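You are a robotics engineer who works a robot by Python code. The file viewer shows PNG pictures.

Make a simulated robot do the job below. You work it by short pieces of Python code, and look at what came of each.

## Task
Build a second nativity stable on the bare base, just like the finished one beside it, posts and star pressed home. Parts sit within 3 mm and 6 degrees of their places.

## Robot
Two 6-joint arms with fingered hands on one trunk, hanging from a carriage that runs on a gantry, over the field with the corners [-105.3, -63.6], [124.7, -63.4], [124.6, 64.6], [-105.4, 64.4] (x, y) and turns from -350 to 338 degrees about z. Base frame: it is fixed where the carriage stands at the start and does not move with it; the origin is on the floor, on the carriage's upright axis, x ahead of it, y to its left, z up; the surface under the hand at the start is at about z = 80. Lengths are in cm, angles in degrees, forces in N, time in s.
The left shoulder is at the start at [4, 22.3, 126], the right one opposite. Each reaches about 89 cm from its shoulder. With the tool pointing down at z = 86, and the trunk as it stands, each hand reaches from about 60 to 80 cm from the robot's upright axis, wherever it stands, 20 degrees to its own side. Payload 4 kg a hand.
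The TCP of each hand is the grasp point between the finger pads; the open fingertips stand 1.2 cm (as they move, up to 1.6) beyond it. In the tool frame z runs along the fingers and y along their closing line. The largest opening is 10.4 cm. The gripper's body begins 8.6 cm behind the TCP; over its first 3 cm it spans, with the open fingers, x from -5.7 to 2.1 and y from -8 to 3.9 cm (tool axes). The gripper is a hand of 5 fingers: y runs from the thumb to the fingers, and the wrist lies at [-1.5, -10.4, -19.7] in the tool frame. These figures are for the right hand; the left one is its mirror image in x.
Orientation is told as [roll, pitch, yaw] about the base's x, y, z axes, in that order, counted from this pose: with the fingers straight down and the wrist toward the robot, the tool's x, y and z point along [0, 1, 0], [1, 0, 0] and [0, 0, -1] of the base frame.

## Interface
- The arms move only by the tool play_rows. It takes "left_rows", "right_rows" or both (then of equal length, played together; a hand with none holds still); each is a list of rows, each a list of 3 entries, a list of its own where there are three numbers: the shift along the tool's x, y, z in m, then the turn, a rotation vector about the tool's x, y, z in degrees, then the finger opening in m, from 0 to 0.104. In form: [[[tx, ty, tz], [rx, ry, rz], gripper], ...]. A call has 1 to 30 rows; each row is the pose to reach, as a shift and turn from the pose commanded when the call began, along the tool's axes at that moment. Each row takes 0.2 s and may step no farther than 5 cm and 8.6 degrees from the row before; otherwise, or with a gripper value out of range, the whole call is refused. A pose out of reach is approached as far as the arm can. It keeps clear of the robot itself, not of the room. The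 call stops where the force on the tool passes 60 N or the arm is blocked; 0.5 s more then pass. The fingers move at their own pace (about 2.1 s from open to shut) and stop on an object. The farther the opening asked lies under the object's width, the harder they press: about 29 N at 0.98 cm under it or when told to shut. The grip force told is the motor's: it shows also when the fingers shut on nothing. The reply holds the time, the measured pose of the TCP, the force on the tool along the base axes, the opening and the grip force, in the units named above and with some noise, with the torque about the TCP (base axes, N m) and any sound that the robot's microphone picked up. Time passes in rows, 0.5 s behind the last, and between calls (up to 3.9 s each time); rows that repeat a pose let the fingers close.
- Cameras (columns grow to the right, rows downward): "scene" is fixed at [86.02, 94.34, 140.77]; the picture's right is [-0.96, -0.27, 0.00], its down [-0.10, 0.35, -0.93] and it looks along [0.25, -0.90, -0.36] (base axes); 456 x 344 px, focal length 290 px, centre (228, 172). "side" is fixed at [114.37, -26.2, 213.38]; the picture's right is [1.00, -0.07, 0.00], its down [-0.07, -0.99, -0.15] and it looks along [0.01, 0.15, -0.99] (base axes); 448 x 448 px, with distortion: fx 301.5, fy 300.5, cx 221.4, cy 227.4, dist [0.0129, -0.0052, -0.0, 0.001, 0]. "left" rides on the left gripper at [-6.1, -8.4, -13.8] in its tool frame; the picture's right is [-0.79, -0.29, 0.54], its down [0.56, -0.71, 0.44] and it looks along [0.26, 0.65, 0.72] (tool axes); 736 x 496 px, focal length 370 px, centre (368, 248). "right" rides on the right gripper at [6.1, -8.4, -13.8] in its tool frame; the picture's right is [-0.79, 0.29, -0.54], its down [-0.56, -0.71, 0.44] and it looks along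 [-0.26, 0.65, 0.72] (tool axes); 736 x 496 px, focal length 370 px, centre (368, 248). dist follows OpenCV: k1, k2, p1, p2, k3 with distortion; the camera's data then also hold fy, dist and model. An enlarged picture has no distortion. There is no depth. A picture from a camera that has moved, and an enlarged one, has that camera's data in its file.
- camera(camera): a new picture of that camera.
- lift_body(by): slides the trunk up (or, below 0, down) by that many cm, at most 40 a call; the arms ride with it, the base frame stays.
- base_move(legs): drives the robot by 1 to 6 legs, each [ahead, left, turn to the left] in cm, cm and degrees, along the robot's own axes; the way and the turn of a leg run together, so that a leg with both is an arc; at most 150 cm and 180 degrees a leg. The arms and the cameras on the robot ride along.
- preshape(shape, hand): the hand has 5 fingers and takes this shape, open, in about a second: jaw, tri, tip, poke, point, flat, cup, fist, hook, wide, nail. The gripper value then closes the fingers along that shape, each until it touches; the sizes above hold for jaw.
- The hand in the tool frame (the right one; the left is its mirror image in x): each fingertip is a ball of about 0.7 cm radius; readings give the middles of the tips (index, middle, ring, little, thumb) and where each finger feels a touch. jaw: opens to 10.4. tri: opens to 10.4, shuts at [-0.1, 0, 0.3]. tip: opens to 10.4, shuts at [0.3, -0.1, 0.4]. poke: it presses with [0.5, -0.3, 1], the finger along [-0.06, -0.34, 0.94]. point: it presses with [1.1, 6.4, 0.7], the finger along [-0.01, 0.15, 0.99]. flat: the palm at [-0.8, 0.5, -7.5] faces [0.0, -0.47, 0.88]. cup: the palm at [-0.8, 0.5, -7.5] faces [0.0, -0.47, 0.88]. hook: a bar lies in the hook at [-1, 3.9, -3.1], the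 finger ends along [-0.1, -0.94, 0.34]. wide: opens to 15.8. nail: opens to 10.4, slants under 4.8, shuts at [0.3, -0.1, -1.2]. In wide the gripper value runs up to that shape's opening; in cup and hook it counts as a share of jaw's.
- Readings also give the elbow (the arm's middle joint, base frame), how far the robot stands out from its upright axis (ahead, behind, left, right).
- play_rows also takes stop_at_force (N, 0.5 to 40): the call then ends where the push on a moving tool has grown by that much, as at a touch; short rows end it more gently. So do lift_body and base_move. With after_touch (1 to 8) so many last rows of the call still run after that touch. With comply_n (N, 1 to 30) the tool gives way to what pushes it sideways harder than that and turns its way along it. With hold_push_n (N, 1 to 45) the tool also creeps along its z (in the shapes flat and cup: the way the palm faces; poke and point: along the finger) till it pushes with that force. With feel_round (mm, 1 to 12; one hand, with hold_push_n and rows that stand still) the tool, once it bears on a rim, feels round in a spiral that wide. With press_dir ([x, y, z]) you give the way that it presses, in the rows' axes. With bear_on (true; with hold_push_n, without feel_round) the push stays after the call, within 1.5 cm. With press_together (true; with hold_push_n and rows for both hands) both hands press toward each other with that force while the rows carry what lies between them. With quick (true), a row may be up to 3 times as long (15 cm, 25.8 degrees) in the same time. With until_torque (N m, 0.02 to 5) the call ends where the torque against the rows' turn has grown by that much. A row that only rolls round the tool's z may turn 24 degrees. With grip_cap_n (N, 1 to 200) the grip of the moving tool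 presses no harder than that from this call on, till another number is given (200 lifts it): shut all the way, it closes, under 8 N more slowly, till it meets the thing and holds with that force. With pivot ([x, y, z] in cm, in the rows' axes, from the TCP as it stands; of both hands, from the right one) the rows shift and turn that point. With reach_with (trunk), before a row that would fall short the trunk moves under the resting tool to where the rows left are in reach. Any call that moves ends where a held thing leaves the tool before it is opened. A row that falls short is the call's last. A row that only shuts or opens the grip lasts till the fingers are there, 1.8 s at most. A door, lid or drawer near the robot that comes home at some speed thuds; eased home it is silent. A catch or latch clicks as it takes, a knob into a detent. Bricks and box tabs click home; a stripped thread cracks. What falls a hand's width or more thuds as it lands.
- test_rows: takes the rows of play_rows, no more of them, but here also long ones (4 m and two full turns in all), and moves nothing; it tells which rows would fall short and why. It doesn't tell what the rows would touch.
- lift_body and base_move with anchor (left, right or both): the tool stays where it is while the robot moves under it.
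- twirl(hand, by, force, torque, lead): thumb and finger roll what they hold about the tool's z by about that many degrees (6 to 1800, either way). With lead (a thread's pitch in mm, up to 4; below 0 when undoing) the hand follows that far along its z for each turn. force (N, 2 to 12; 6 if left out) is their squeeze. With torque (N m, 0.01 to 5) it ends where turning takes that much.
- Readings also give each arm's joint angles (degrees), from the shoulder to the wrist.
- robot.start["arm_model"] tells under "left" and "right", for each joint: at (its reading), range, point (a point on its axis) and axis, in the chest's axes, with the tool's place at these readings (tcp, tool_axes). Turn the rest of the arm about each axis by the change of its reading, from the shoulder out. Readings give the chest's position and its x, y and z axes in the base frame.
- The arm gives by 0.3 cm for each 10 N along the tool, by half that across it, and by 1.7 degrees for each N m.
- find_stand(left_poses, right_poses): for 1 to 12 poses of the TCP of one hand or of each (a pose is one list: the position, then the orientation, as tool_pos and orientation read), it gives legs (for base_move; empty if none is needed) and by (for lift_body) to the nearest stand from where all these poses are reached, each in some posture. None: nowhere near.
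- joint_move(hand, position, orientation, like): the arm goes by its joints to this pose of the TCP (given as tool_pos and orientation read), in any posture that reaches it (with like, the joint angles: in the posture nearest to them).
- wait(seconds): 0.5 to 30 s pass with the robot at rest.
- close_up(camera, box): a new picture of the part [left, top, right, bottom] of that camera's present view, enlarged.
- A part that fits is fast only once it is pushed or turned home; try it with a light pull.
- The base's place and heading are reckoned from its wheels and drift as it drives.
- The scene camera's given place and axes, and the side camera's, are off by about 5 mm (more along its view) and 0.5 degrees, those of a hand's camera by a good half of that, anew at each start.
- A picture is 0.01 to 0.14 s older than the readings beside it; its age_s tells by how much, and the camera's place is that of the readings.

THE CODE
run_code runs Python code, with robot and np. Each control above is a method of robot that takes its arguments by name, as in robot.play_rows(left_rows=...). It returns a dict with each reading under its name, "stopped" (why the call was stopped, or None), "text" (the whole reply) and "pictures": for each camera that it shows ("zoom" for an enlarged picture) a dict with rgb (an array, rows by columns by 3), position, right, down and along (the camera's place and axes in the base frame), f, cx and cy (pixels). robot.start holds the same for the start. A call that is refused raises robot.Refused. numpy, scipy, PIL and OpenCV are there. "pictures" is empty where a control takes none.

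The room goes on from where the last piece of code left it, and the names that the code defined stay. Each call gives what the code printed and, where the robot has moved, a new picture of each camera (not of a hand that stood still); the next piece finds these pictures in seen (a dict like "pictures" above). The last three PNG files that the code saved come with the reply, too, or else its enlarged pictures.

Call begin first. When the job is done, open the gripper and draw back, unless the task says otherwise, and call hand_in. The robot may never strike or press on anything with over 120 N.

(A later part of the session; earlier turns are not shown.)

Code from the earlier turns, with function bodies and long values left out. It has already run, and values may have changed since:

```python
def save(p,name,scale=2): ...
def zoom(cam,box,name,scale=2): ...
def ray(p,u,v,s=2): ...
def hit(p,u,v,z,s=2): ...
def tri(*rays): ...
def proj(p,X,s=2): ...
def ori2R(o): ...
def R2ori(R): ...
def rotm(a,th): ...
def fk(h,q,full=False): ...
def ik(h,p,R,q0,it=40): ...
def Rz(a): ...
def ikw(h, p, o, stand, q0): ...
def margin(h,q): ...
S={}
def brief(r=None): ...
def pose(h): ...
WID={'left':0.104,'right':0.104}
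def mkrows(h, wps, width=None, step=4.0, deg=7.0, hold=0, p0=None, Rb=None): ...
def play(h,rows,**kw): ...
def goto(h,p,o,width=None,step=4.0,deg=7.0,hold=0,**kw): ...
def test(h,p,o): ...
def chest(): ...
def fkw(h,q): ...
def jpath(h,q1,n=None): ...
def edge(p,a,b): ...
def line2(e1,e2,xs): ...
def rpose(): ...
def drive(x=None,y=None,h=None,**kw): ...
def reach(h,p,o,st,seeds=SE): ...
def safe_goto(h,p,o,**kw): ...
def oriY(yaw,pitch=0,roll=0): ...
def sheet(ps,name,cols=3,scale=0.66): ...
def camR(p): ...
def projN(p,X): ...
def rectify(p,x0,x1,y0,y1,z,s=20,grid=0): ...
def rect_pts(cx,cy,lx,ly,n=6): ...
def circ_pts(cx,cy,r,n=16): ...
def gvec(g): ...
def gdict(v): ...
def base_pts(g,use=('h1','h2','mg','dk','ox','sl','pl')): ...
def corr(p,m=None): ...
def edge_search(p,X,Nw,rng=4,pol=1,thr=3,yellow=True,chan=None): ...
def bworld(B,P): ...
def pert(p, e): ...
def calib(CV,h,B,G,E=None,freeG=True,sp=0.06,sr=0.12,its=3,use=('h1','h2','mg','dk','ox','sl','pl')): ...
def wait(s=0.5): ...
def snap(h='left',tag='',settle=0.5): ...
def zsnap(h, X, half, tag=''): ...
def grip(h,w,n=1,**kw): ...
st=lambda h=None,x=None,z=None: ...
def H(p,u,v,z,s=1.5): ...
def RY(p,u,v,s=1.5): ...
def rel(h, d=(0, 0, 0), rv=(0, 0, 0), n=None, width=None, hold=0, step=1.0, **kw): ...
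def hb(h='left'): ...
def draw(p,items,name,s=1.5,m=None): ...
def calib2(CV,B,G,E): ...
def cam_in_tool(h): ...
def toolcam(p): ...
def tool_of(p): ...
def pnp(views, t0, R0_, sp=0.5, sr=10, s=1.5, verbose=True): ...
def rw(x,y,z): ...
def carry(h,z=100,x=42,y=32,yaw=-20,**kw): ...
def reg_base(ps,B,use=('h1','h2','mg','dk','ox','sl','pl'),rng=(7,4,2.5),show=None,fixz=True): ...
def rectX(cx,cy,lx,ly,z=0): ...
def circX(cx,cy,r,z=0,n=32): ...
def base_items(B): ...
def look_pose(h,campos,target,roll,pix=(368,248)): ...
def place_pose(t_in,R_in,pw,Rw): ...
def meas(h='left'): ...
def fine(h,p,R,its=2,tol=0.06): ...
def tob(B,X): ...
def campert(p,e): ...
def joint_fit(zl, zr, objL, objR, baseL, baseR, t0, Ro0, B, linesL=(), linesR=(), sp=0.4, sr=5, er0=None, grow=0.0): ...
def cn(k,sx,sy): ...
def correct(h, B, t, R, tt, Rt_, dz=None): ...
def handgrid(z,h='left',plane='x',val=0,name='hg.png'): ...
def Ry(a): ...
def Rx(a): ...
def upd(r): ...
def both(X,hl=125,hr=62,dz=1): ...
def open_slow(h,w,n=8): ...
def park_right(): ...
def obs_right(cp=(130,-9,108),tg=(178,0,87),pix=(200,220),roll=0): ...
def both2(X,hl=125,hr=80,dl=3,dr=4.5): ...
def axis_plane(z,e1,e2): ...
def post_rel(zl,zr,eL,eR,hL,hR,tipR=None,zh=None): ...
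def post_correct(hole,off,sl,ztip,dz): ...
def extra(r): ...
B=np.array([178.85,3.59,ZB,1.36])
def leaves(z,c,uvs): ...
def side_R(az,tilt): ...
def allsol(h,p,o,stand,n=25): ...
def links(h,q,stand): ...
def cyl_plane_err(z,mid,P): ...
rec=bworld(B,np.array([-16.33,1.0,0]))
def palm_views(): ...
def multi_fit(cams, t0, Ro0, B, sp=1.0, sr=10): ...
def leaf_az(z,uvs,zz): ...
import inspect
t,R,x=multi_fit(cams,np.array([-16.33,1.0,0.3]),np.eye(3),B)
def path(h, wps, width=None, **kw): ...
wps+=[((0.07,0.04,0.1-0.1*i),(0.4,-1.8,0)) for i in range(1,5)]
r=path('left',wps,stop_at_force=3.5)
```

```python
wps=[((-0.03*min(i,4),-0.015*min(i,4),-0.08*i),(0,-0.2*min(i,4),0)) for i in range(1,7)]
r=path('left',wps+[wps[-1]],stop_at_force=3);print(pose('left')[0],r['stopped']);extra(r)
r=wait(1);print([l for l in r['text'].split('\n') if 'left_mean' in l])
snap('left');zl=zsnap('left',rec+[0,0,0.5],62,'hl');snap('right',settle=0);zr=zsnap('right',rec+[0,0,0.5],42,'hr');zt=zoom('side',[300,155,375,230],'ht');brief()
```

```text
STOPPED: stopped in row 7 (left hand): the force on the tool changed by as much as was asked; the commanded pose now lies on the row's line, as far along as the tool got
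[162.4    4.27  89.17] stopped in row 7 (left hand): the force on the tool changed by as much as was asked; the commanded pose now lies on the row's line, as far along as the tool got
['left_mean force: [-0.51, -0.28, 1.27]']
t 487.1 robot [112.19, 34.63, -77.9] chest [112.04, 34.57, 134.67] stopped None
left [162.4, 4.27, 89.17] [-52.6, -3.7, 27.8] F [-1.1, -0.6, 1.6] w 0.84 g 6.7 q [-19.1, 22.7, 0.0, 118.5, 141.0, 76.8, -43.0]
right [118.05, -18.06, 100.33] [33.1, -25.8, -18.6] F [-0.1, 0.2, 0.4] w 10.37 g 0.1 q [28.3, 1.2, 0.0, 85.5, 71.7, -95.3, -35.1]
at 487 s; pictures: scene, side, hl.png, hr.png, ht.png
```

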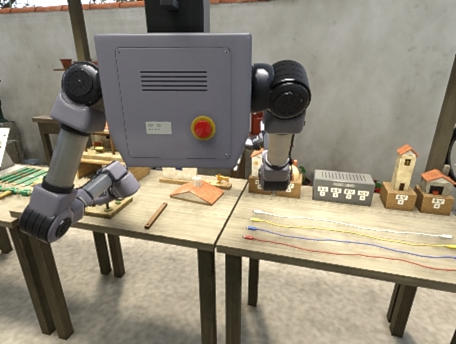

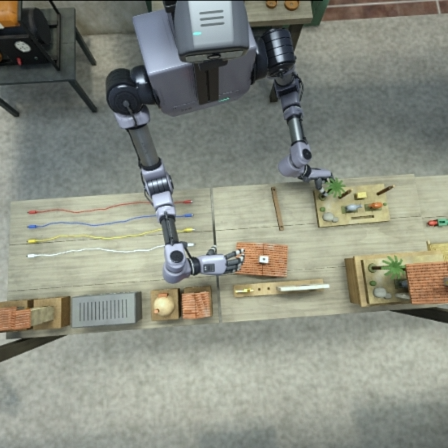

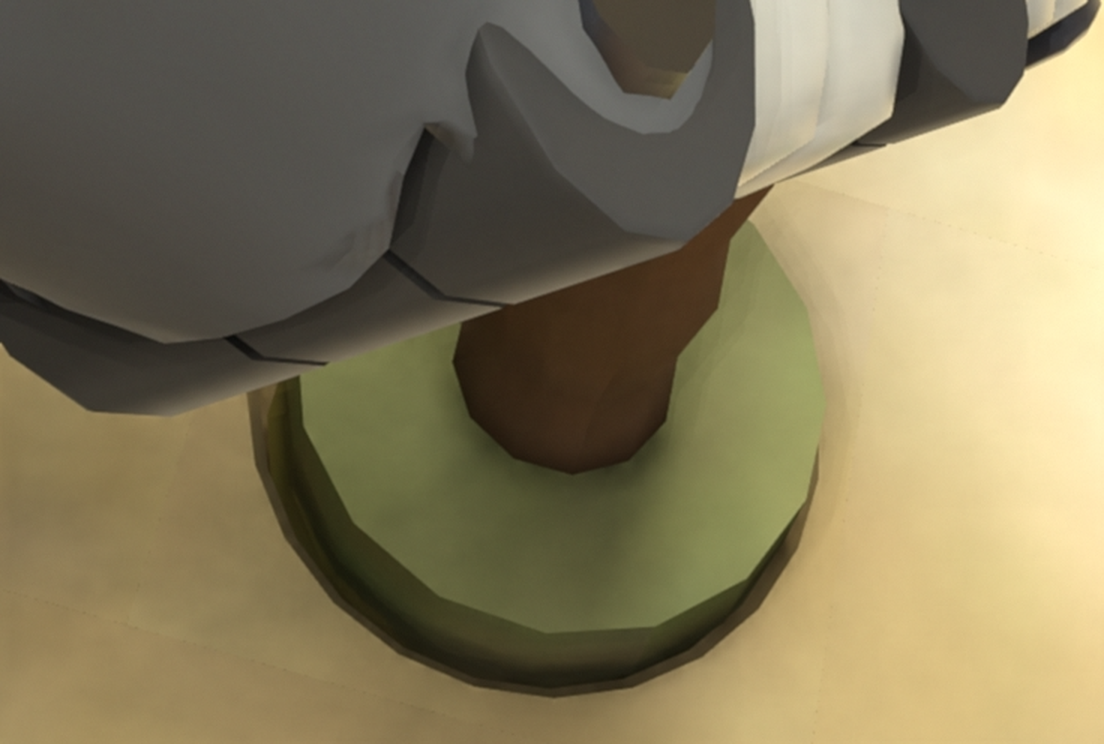

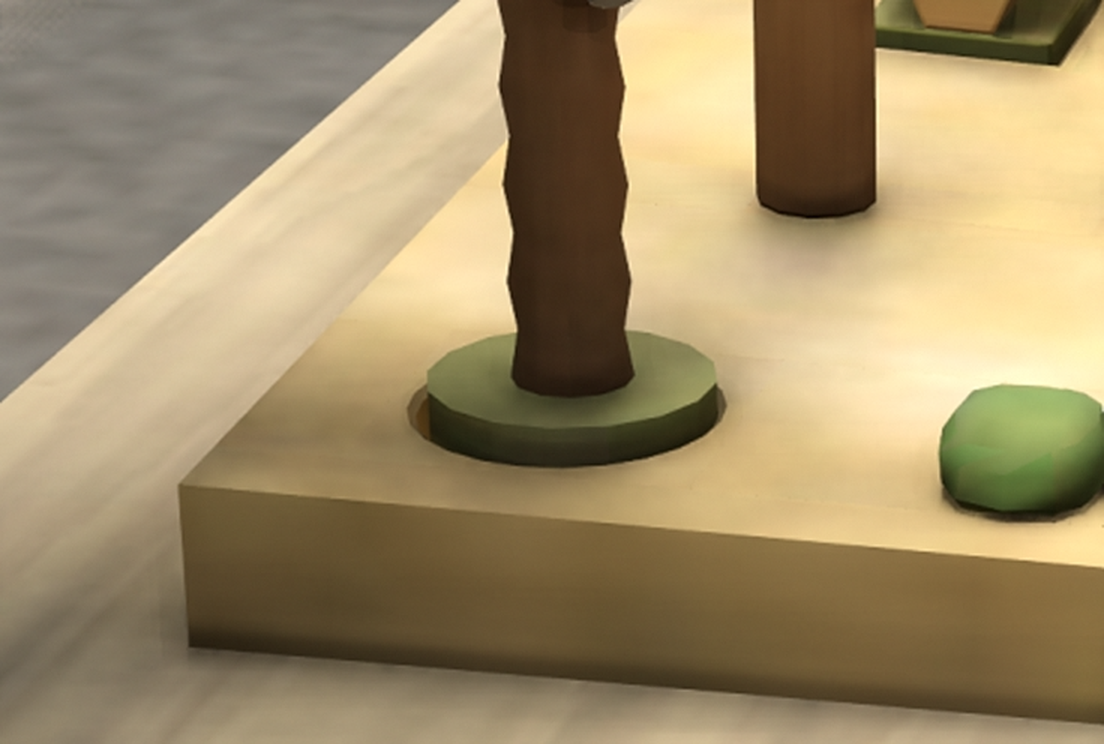

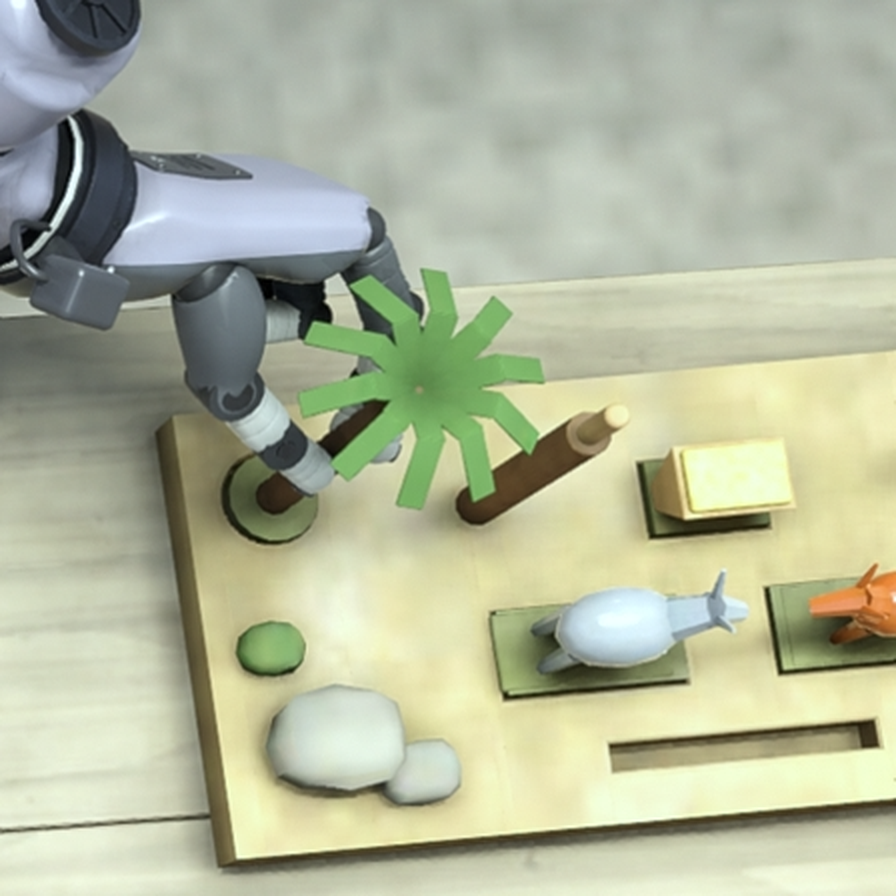

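```python
r=open_slow('left',0.04);extra(r);brief()
snap('right');zr=zsnap('right',rec+[0,0,7],110,'hr');zt=zoom('side',[300,155,375,230],'ht')
print(pose('left')[1])
```

```text
t 492.4 robot [112.19, 34.63, -77.9] chest [112.04, 34.58, 134.67] stopped None
left [162.41, 4.28, 89.13] [-52.6, -3.7, 27.8] F [1.7, 0.6, -0.1] w 3.76 g 0.0 q [-19.1, 22.6, 0.0, 118.4, 140.9, 76.8, -43.0]
right [118.05, -18.05, 100.33] [33.1, -25.8, -18.6] F [-0.6, -0.5, -0.2] w 10.37 g 0.1 q [28.3, 1.2, 0.0, 85.5, 71.7, -95.3, -35.1]
[[-0.24  0.88  0.41]
 [ 0.56  0.47 -0.68]
 [-0.79  0.06 -0.61]]
at 493 s; pictures: scene, left, side, hr.png, ht.png
```

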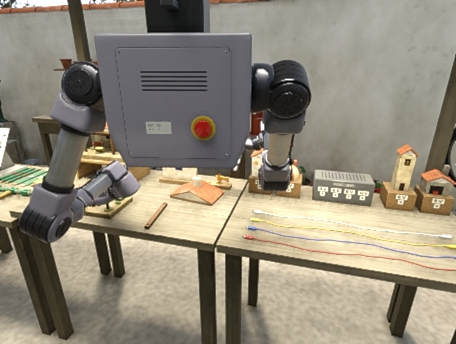

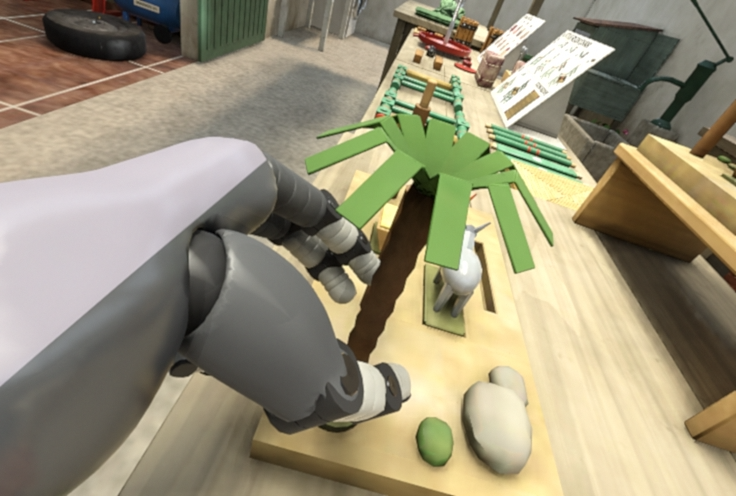

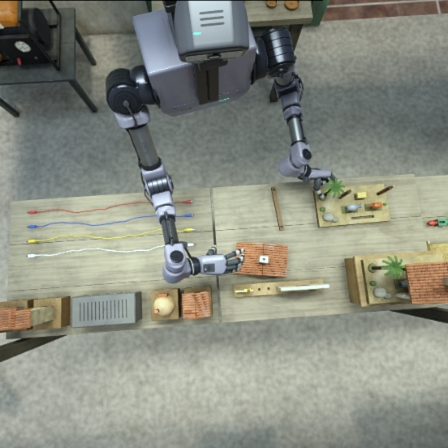

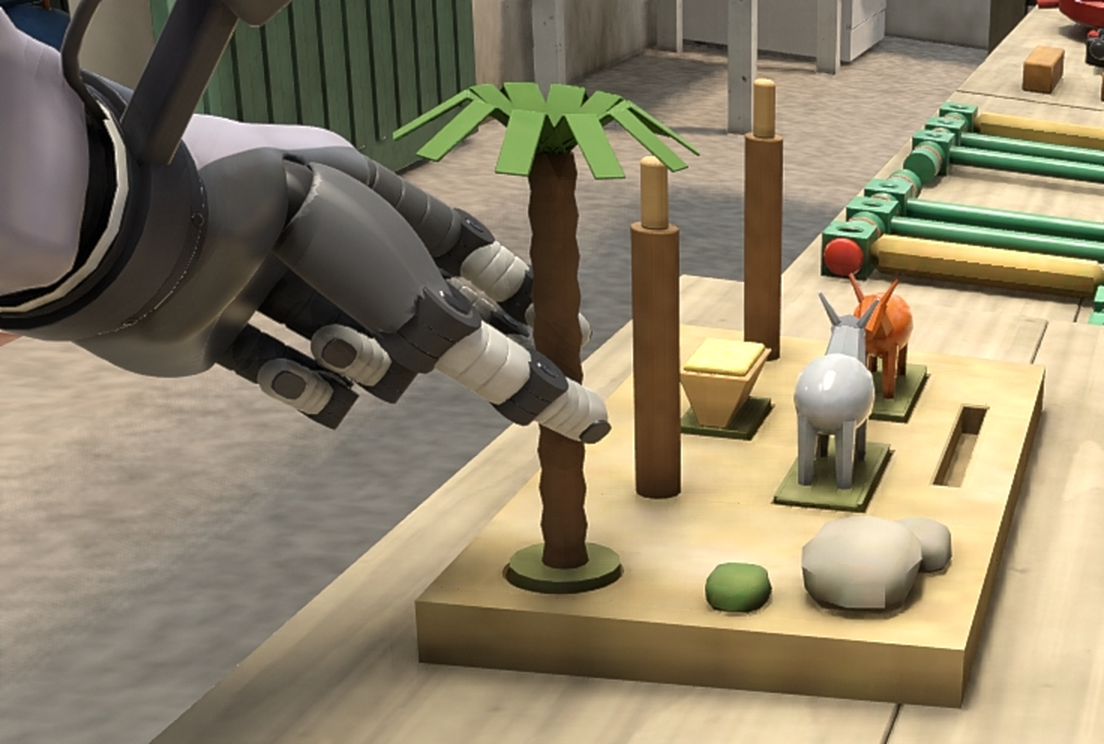

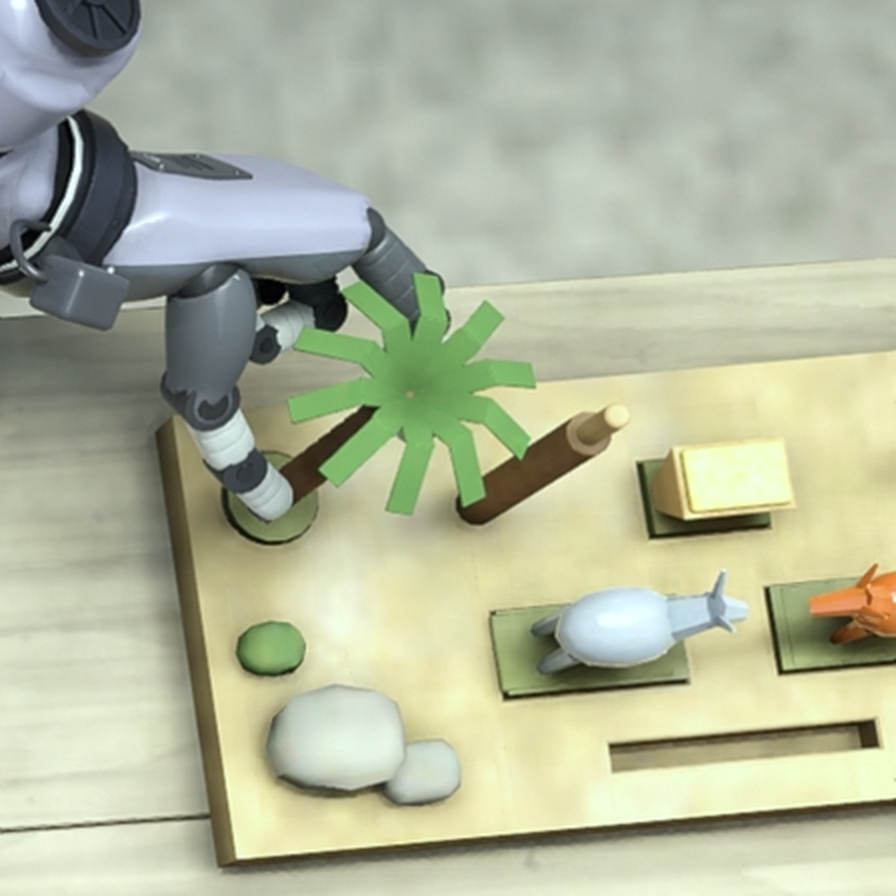

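```python
p,Rr=pose('left');d=np.array([-0.46,0.80,0.38])
print(test('left',p+d*10,Rr))
r=safe_goto('left',p+d*10,Rr,step=1.0,stop_at_force=4);brief()
snap('right');zr=zsnap('right',rec+[0,0,7],150,'hr')
```

```text
every row is in reach
left fingertips at the last pose, as now bent (base frame): [[160.6, 12.8, 93.5], [160.1, 13.8, 92.1], [154.3, 17.3, 94.2], [153.4, 18.4, 93.3], [155.5, 10.8, 92.6]]
t 497.4 robot [112.19, 34.63, -77.9] chest [112.03, 34.57, 134.67] stopped None
left [157.8, 12.23, 92.88] [-52.6, -3.8, 27.8] F [0.0, 0.3, -0.1] w 3.76 g 0.1 q [-34.4, 23.1, 0.0, 135.8, 137.4, 82.5, -41.4]
right [118.04, -18.06, 100.34] [33.1, -25.8, -18.6] F [-1.0, -0.2, 0.8] w 10.37 g 0.0 q [28.3, 1.2, 0.0, 85.5, 71.7, -95.3, -35.1]
at 498 s; pictures: scene, left, side, hr.png
```

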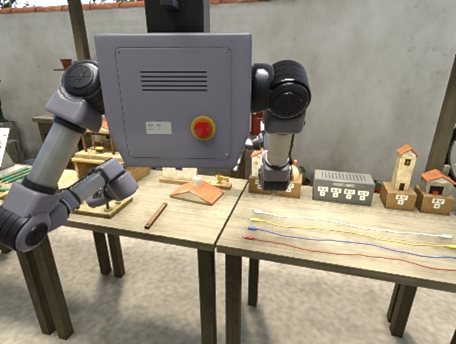

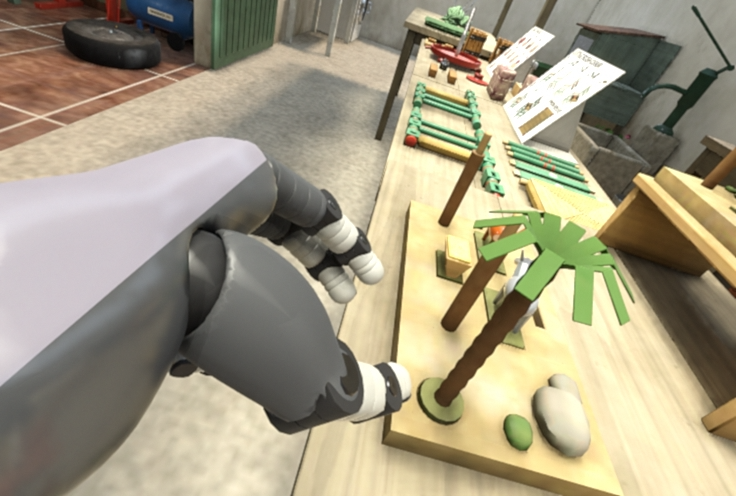

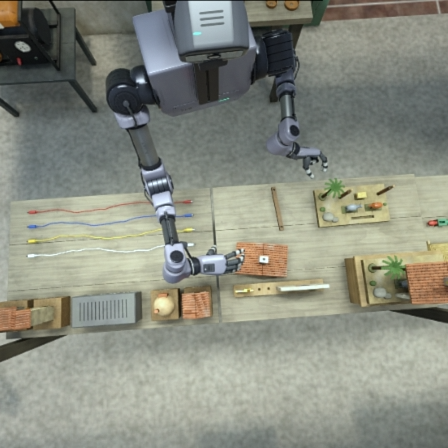

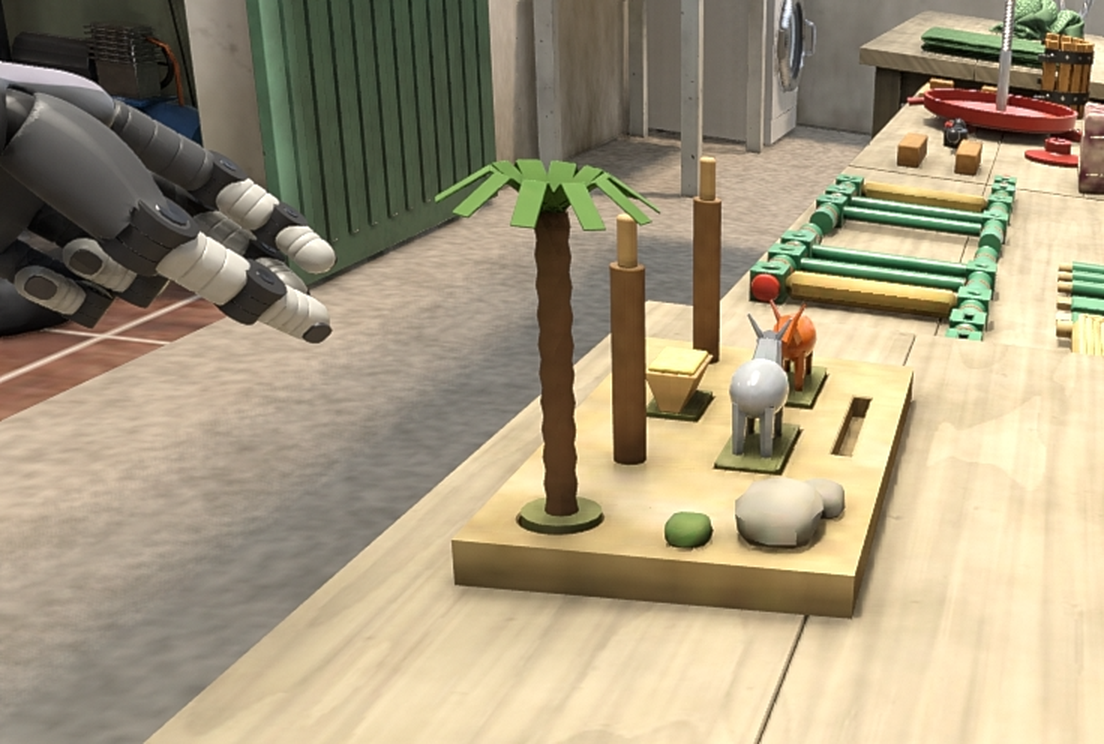

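```python
r=upd(robot.lift_body(by=11));brief()
p,Rr=pose('left')
r=safe_goto('left',p+[1,-2,8],Rr);brief()
print(test('left',[162,0,114],side_R(-55,30)))
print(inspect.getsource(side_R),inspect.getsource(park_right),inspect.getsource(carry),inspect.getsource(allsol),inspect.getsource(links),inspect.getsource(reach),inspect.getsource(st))
```

```text
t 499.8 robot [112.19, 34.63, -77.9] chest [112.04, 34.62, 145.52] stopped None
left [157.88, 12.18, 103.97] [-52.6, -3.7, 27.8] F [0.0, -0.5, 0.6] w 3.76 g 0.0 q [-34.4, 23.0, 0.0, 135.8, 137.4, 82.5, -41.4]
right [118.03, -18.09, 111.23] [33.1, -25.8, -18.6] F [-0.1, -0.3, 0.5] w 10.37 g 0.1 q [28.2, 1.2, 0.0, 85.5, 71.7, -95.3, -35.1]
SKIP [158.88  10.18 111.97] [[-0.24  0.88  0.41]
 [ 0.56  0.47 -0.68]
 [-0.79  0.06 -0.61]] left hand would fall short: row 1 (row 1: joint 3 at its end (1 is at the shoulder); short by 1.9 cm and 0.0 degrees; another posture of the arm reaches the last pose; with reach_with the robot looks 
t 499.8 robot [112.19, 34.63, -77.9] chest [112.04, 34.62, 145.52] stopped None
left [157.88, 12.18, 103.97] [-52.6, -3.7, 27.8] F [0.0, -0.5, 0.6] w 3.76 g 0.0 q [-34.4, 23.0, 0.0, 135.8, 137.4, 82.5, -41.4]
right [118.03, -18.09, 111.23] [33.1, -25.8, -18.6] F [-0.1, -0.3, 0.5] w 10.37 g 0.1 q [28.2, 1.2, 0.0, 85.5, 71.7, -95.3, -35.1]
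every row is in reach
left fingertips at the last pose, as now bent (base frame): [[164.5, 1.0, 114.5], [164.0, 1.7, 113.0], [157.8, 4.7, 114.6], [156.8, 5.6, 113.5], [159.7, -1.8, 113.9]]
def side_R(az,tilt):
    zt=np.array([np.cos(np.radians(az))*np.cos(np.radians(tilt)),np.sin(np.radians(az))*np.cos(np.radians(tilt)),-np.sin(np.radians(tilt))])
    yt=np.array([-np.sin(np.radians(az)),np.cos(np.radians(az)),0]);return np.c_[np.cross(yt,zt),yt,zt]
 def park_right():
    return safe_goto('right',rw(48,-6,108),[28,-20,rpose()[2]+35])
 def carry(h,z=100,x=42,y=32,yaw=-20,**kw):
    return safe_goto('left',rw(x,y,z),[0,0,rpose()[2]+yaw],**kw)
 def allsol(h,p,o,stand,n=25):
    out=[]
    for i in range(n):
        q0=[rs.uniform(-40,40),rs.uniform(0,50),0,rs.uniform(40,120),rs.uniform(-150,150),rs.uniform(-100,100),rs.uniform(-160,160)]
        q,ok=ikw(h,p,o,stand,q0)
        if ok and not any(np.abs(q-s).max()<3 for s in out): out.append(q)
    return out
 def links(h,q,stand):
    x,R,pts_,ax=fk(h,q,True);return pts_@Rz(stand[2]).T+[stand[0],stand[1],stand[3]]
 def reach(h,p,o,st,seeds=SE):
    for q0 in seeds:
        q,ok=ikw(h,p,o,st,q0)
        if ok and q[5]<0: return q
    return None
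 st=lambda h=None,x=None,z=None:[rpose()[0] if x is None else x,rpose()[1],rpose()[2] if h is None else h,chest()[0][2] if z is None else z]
at 500 s; pictures: scene, right, left, side
```

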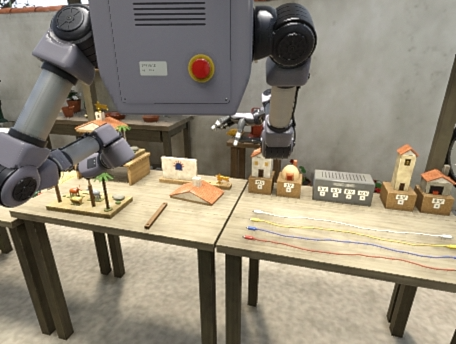

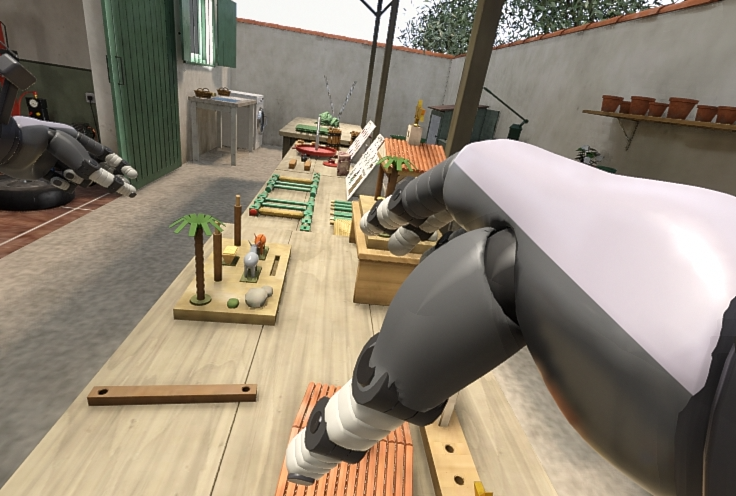

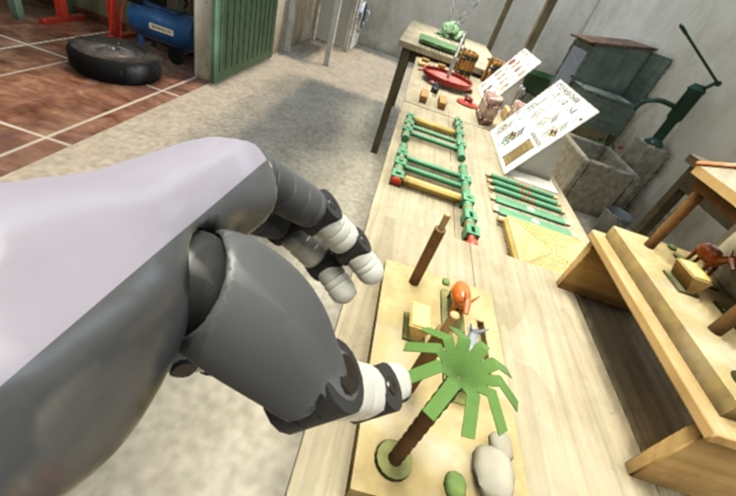

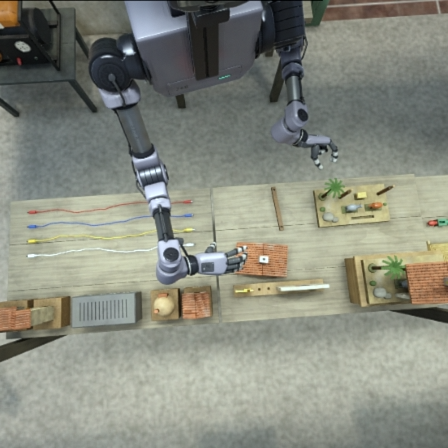

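```python
r=safe_goto('left',[162,0,114],side_R(-55,30));brief()
q0=np.array(S['left_joint angles']);q1=np.array([21.3,20.7,0,111.6,28.4,-94.4,-2.8])
for a in np.linspace(0,1,9):
    x=fkw('left',q0+(q1-q0)*a,st());print(round(a,2),np.round(x[0],1))
```

```text
t 501.3 robot [112.19, 34.63, -77.9] chest [112.05, 34.63, 145.52] stopped None
left [162.02, -0.05, 113.95] [-60.0, 0.0, 35.0] F [0.6, 0.0, -0.8] w 3.76 g 0.1 q [-7.1, 22.5, 0.0, 132.1, 140.8, 95.2, -51.4]
right [118.06, -18.07, 111.27] [33.1, -25.8, -18.6] F [0.1, 0.1, 0.5] w 10.37 g 0.1 q [28.3, 1.2, 0.0, 85.6, 71.7, -95.3, -35.0]
Traceback (most recent call last):
  File "code126", line 4, in <module>
    x=fkw('left',q0+(q1-q0)*a,st());print(round(a,2),np.round(x[0],1))
TypeError: fkw() takes 2 positional arguments but 3 were given
at 501 s; pictures: scene, left, side
```

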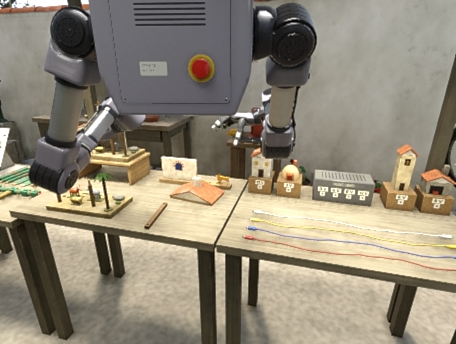

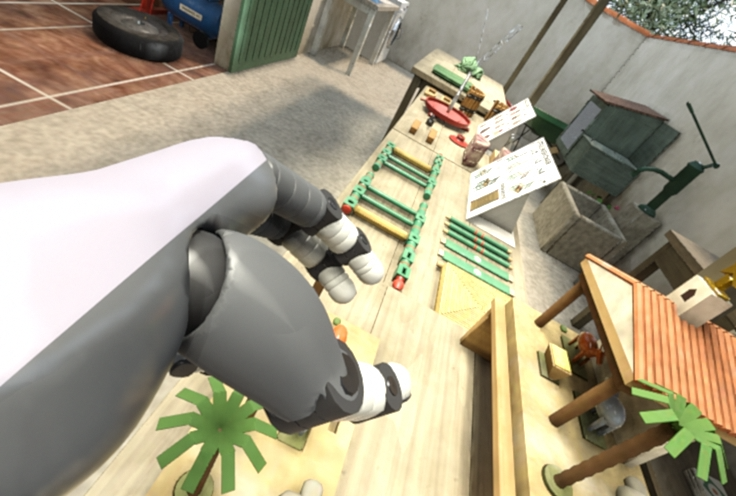

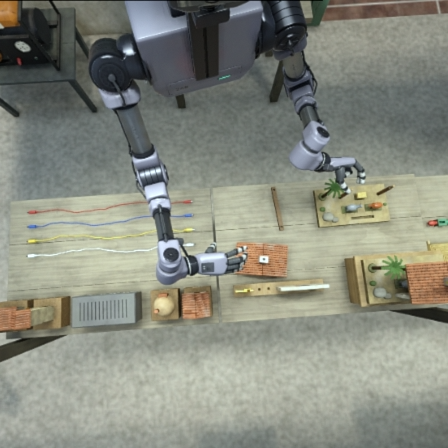

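```python
for a in np.linspace(0,1,9):
    q=q0+(q1-q0)*a;x=fkw('left',q);print(round(a,2),np.round(x[0],1),np.round(links('left',q,st())[-2],1))
```

```text
0.0 [162.  -0. 114.] [143.3   8.6 122.6]
0.12 [163.8  -6.4 124.3] [145.5   6.4 122.8]
0.25 [160.8 -11.  133.1] [147.8   4.5 123.4]
0.38 [154.8 -14.5 137.8] [150.1   2.8 124.5]
0.5 [148.7 -17.5 137.3] [152.3   1.5 126. ]
0.62 [145.4 -19.6 132.3] [154.3   0.5 127.8]
0.75 [146.2 -19.8 125.1] [155.9  -0.3 129.9]
0.88 [150.6 -17.3 118.7] [157.2  -0.8 132.3]
1.0 [156.3 -11.5 115. ] [158.1  -1.2 134.7]
at 501 s; pictures: none, as the robot has not moved
```

```python
r=upd(robot.joint_move(hand='left',position=[156.3,-11.5,115],orientation=[0,0,-91],like=[21.3,20.7,0,111.6,28.4,-94.4,-2.8]));brief()
r=park_right();brief()
```

```text
t 505.8 robot [112.19, 34.63, -77.9] chest [111.95, 34.47, 145.56] stopped None
left [156.27, -11.64, 115.04] [0.0, 0.1, -91.1] F [0.5, 0.9, -1.0] w 3.79 g 0.1 q [21.1, 20.5, 0.0, 111.6, 27.7, -94.3, -2.5]
right [118.11, -18.15, 111.34] [33.1, -25.8, -18.6] F [0.7, -0.7, 0.2] w 10.37 g 0.1 q [28.2, 1.2, 0.0, 85.4, 71.7, -95.3, -35.2]
t 507.1 robot [112.19, 34.63, -77.9] chest [111.93, 34.47, 145.56] stopped None
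left [156.24, -11.65, 115.03] [0.0, 0.2, -91.2] F [-0.8, -0.6, -0.8] w 3.79 g 0.1 q [21.2, 20.5, 0.0, 111.6, 27.7, -94.3, -2.6]
right [116.12, -13.7, 108.03] [28.0, -20.1, -43.3] F [-0.3, -1.2, 0.1] w 10.37 g 0.0 q [6.0, -5.9, 0.0, 113.6, 46.1, -82.2, -21.3]
at 507 s; pictures: scene, right, left, side
```

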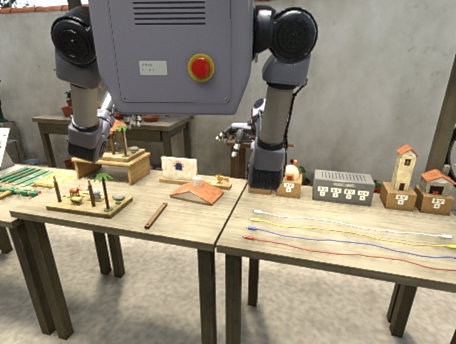

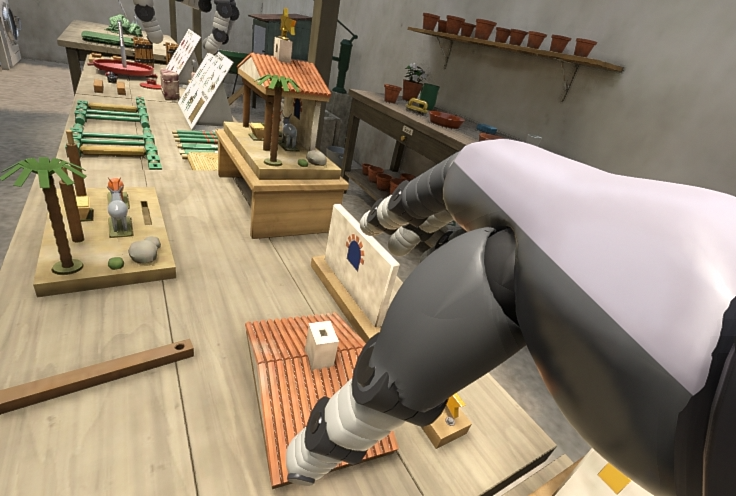

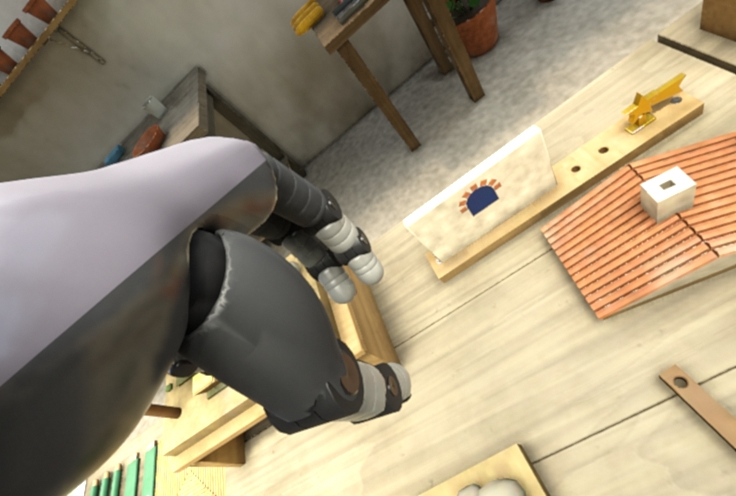

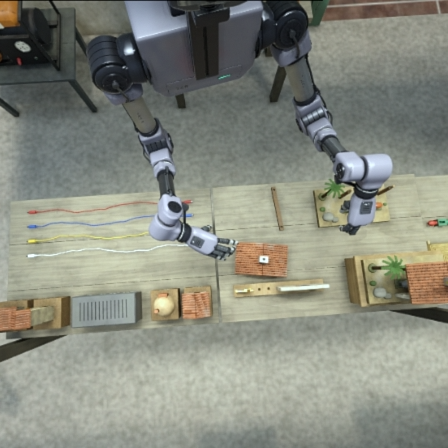

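```python
for hd in (-112,-104,-96,-88,-80,-72,-67):
    s_=[123.5,34.5,hd,145.6];out=[]
    for p,o in [((147.1,-34.3,91.2),[0,0,-89]),((147.1,-34.3,104),[0,0,-89]),((179.1,-6.5,91),[0,0,-88.6]),((179.1,-6.5,104),[0,0,-88.6])]:
        q=reach('left',p,o,s_);out.append(None if q is None else np.round(q[[0,1,3,4,5,6]]).astype(int).tolist())
    print(hd,out)
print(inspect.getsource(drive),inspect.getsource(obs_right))
```

```text
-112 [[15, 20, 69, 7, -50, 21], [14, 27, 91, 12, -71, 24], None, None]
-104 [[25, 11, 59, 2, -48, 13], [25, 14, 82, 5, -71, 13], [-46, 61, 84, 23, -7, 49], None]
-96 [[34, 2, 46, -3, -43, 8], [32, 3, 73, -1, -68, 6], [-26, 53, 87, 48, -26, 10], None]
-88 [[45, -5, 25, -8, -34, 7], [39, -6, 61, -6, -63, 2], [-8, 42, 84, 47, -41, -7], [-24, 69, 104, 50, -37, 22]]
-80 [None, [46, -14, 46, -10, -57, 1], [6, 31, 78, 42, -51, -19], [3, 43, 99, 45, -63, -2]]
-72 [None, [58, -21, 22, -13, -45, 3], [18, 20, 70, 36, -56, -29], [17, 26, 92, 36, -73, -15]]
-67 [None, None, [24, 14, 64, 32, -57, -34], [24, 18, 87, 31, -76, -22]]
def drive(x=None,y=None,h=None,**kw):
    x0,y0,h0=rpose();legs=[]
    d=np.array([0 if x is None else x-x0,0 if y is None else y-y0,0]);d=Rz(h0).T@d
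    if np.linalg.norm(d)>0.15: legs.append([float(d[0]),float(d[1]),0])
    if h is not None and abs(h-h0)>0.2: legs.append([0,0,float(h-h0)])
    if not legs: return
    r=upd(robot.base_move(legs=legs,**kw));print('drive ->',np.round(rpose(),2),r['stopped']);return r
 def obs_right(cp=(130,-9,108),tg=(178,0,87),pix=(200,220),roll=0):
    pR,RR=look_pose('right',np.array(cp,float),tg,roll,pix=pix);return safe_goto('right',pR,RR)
at 507 s; pictures: none, as the robot has not moved
```

```python
r=safe_goto('left',rw(50,30,112),[0,0,rpose()[2]+5]);brief()
r=drive(x=123.3,y=34.4);r=drive(h=-100);brief()
r=safe_goto('left',[147.1,-30,103],[0,0,-89],width=0.05);brief()
snap();za=zsnap('left',[147.1,-34.3,88],200,'a')
```

```text
t 508.1 robot [112.19, 34.63, -77.9] chest [111.96, 34.48, 145.56] stopped None
left [151.82, -7.99, 111.96] [-0.2, -0.3, -72.7] F [0.7, -0.5, -0.3] w 3.79 g 0.1 q [12.5, 5.5, 0.0, 119.6, 2.0, -94.9, 6.7]
right [116.14, -13.69, 108.02] [28.0, -20.0, -43.0] F [-0.7, 1.3, 0.6] w 10.37 g 0.1 q [6.2, -5.8, 0.0, 113.4, 46.2, -82.3, -21.4]
drive -> [123.25  34.48 -77.99] None
drive -> [123.24  34.49 -99.76] None
t 511.2 robot [122.93, 34.89, -100.0] chest [123.24, 34.49, 145.61] stopped None
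left [144.33, -19.93, 112.1] [0.0, -0.2, -94.7] F [-0.4, 0.6, 0.1] w 3.79 g 0.0 q [12.6, 5.5, 0.0, 119.5, 2.1, -95.1, 6.5]
right [109.13, -11.72, 108.0] [28.2, -20.2, -64.9] F [0.6, 0.0, -0.3] w 10.37 g 0.2 q [6.1, -5.8, 0.0, 113.5, 46.2, -82.3, -21.4]
t 512.4 robot [122.93, 34.89, -100.0] chest [123.23, 34.5, 145.61] stopped None
left [146.9, -29.84, 103.08] [-0.4, 0.1, -89.3] F [0.1, -0.6, -0.2] w 4.77 g 0.1 q [20.8, 8.2, 0.0, 88.3, 2.0, -72.8, 10.3]
right [109.1, -11.71, 108.01] [28.1, -20.0, -64.9] F [0.0, 0.5, -0.4] w 10.37 g 0.0 q [6.1, -5.8, 0.0, 113.5, 46.2, -82.3, -21.4]
at 513 s; pictures: scene, right, left, side, a.png
```

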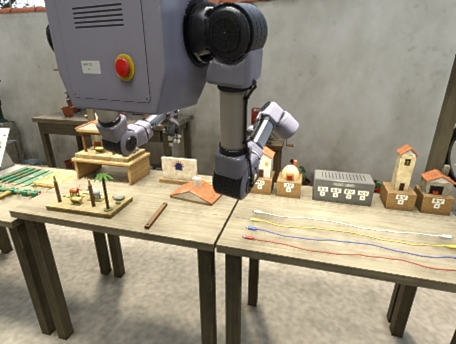

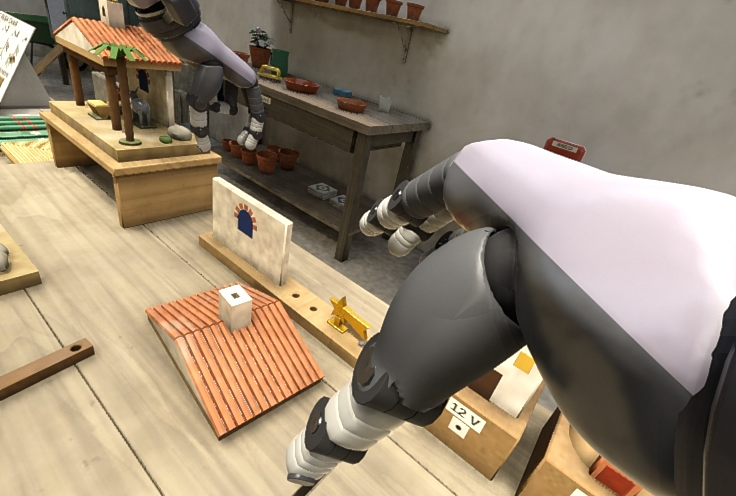

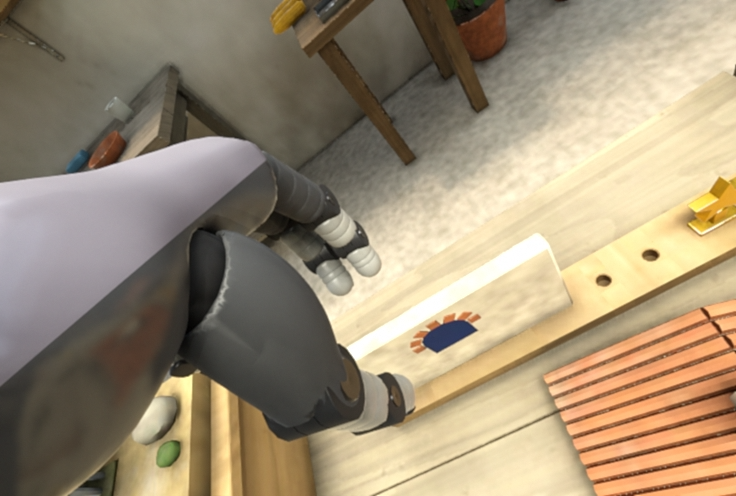

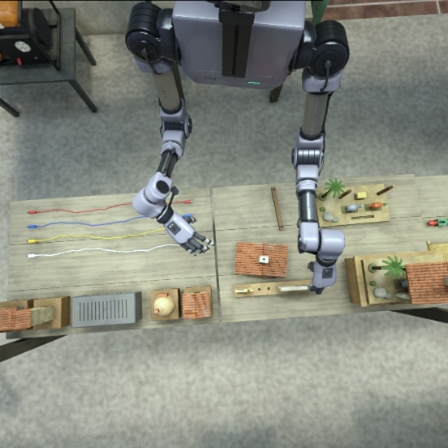

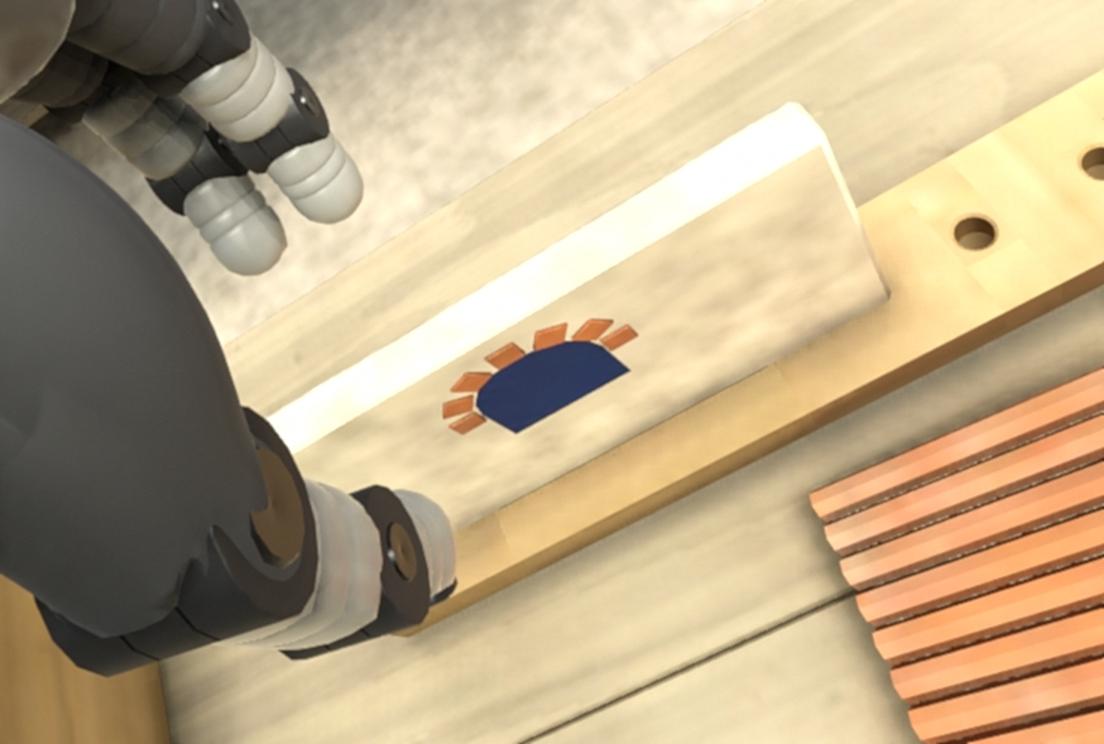

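```python
r=safe_goto('left',[156,-20,101],[0,0,-89]);brief()
snap();zb=zsnap('left',[147.1,-34.3,88],150,'b')
r=obs_right(cp=(105,-12,112),tg=(147,-34,88),pix=(230,200));brief()
snap('right');zc=zsnap('right',[147.1,-34.3,88],90,'c')
```

```text
t 514.1 robot [122.92, 34.89, -100.0] chest [123.21, 34.48, 145.61] stopped None
left [156.08, -20.12, 100.65] [-0.2, -0.3, -89.1] F [0.0, -0.2, -0.3] w 4.77 g 0.0 q [-1.1, 26.8, 0.0, 106.0, 16.1, -67.6, 19.0]
right [109.15, -11.71, 108.01] [28.1, -20.0, -64.9] F [-0.1, 0.0, 0.2] w 10.37 g 0.0 q [6.1, -5.8, 0.0, 113.4, 46.3, -82.3, -21.4]
t 516.0 robot [122.92, 34.89, -100.0] chest [123.23, 34.49, 145.61] stopped None
left [156.17, -19.97, 100.86] [0.3, 0.0, -89.1] F [0.6, 0.3, -0.1] w 4.77 g 0.1 q [-1.0, 26.4, 0.0, 106.1, 15.4, -68.1, 18.7]
right [112.4, -22.23, 100.22] [29.0, -17.3, -59.9] F [0.2, 0.2, -1.0] w 10.37 g 0.1 q [25.5, -8.6, 0.0, 73.2, 47.5, -72.0, -36.5]
at 516 s; pictures: scene, right, left, side, b.png, c.png
```

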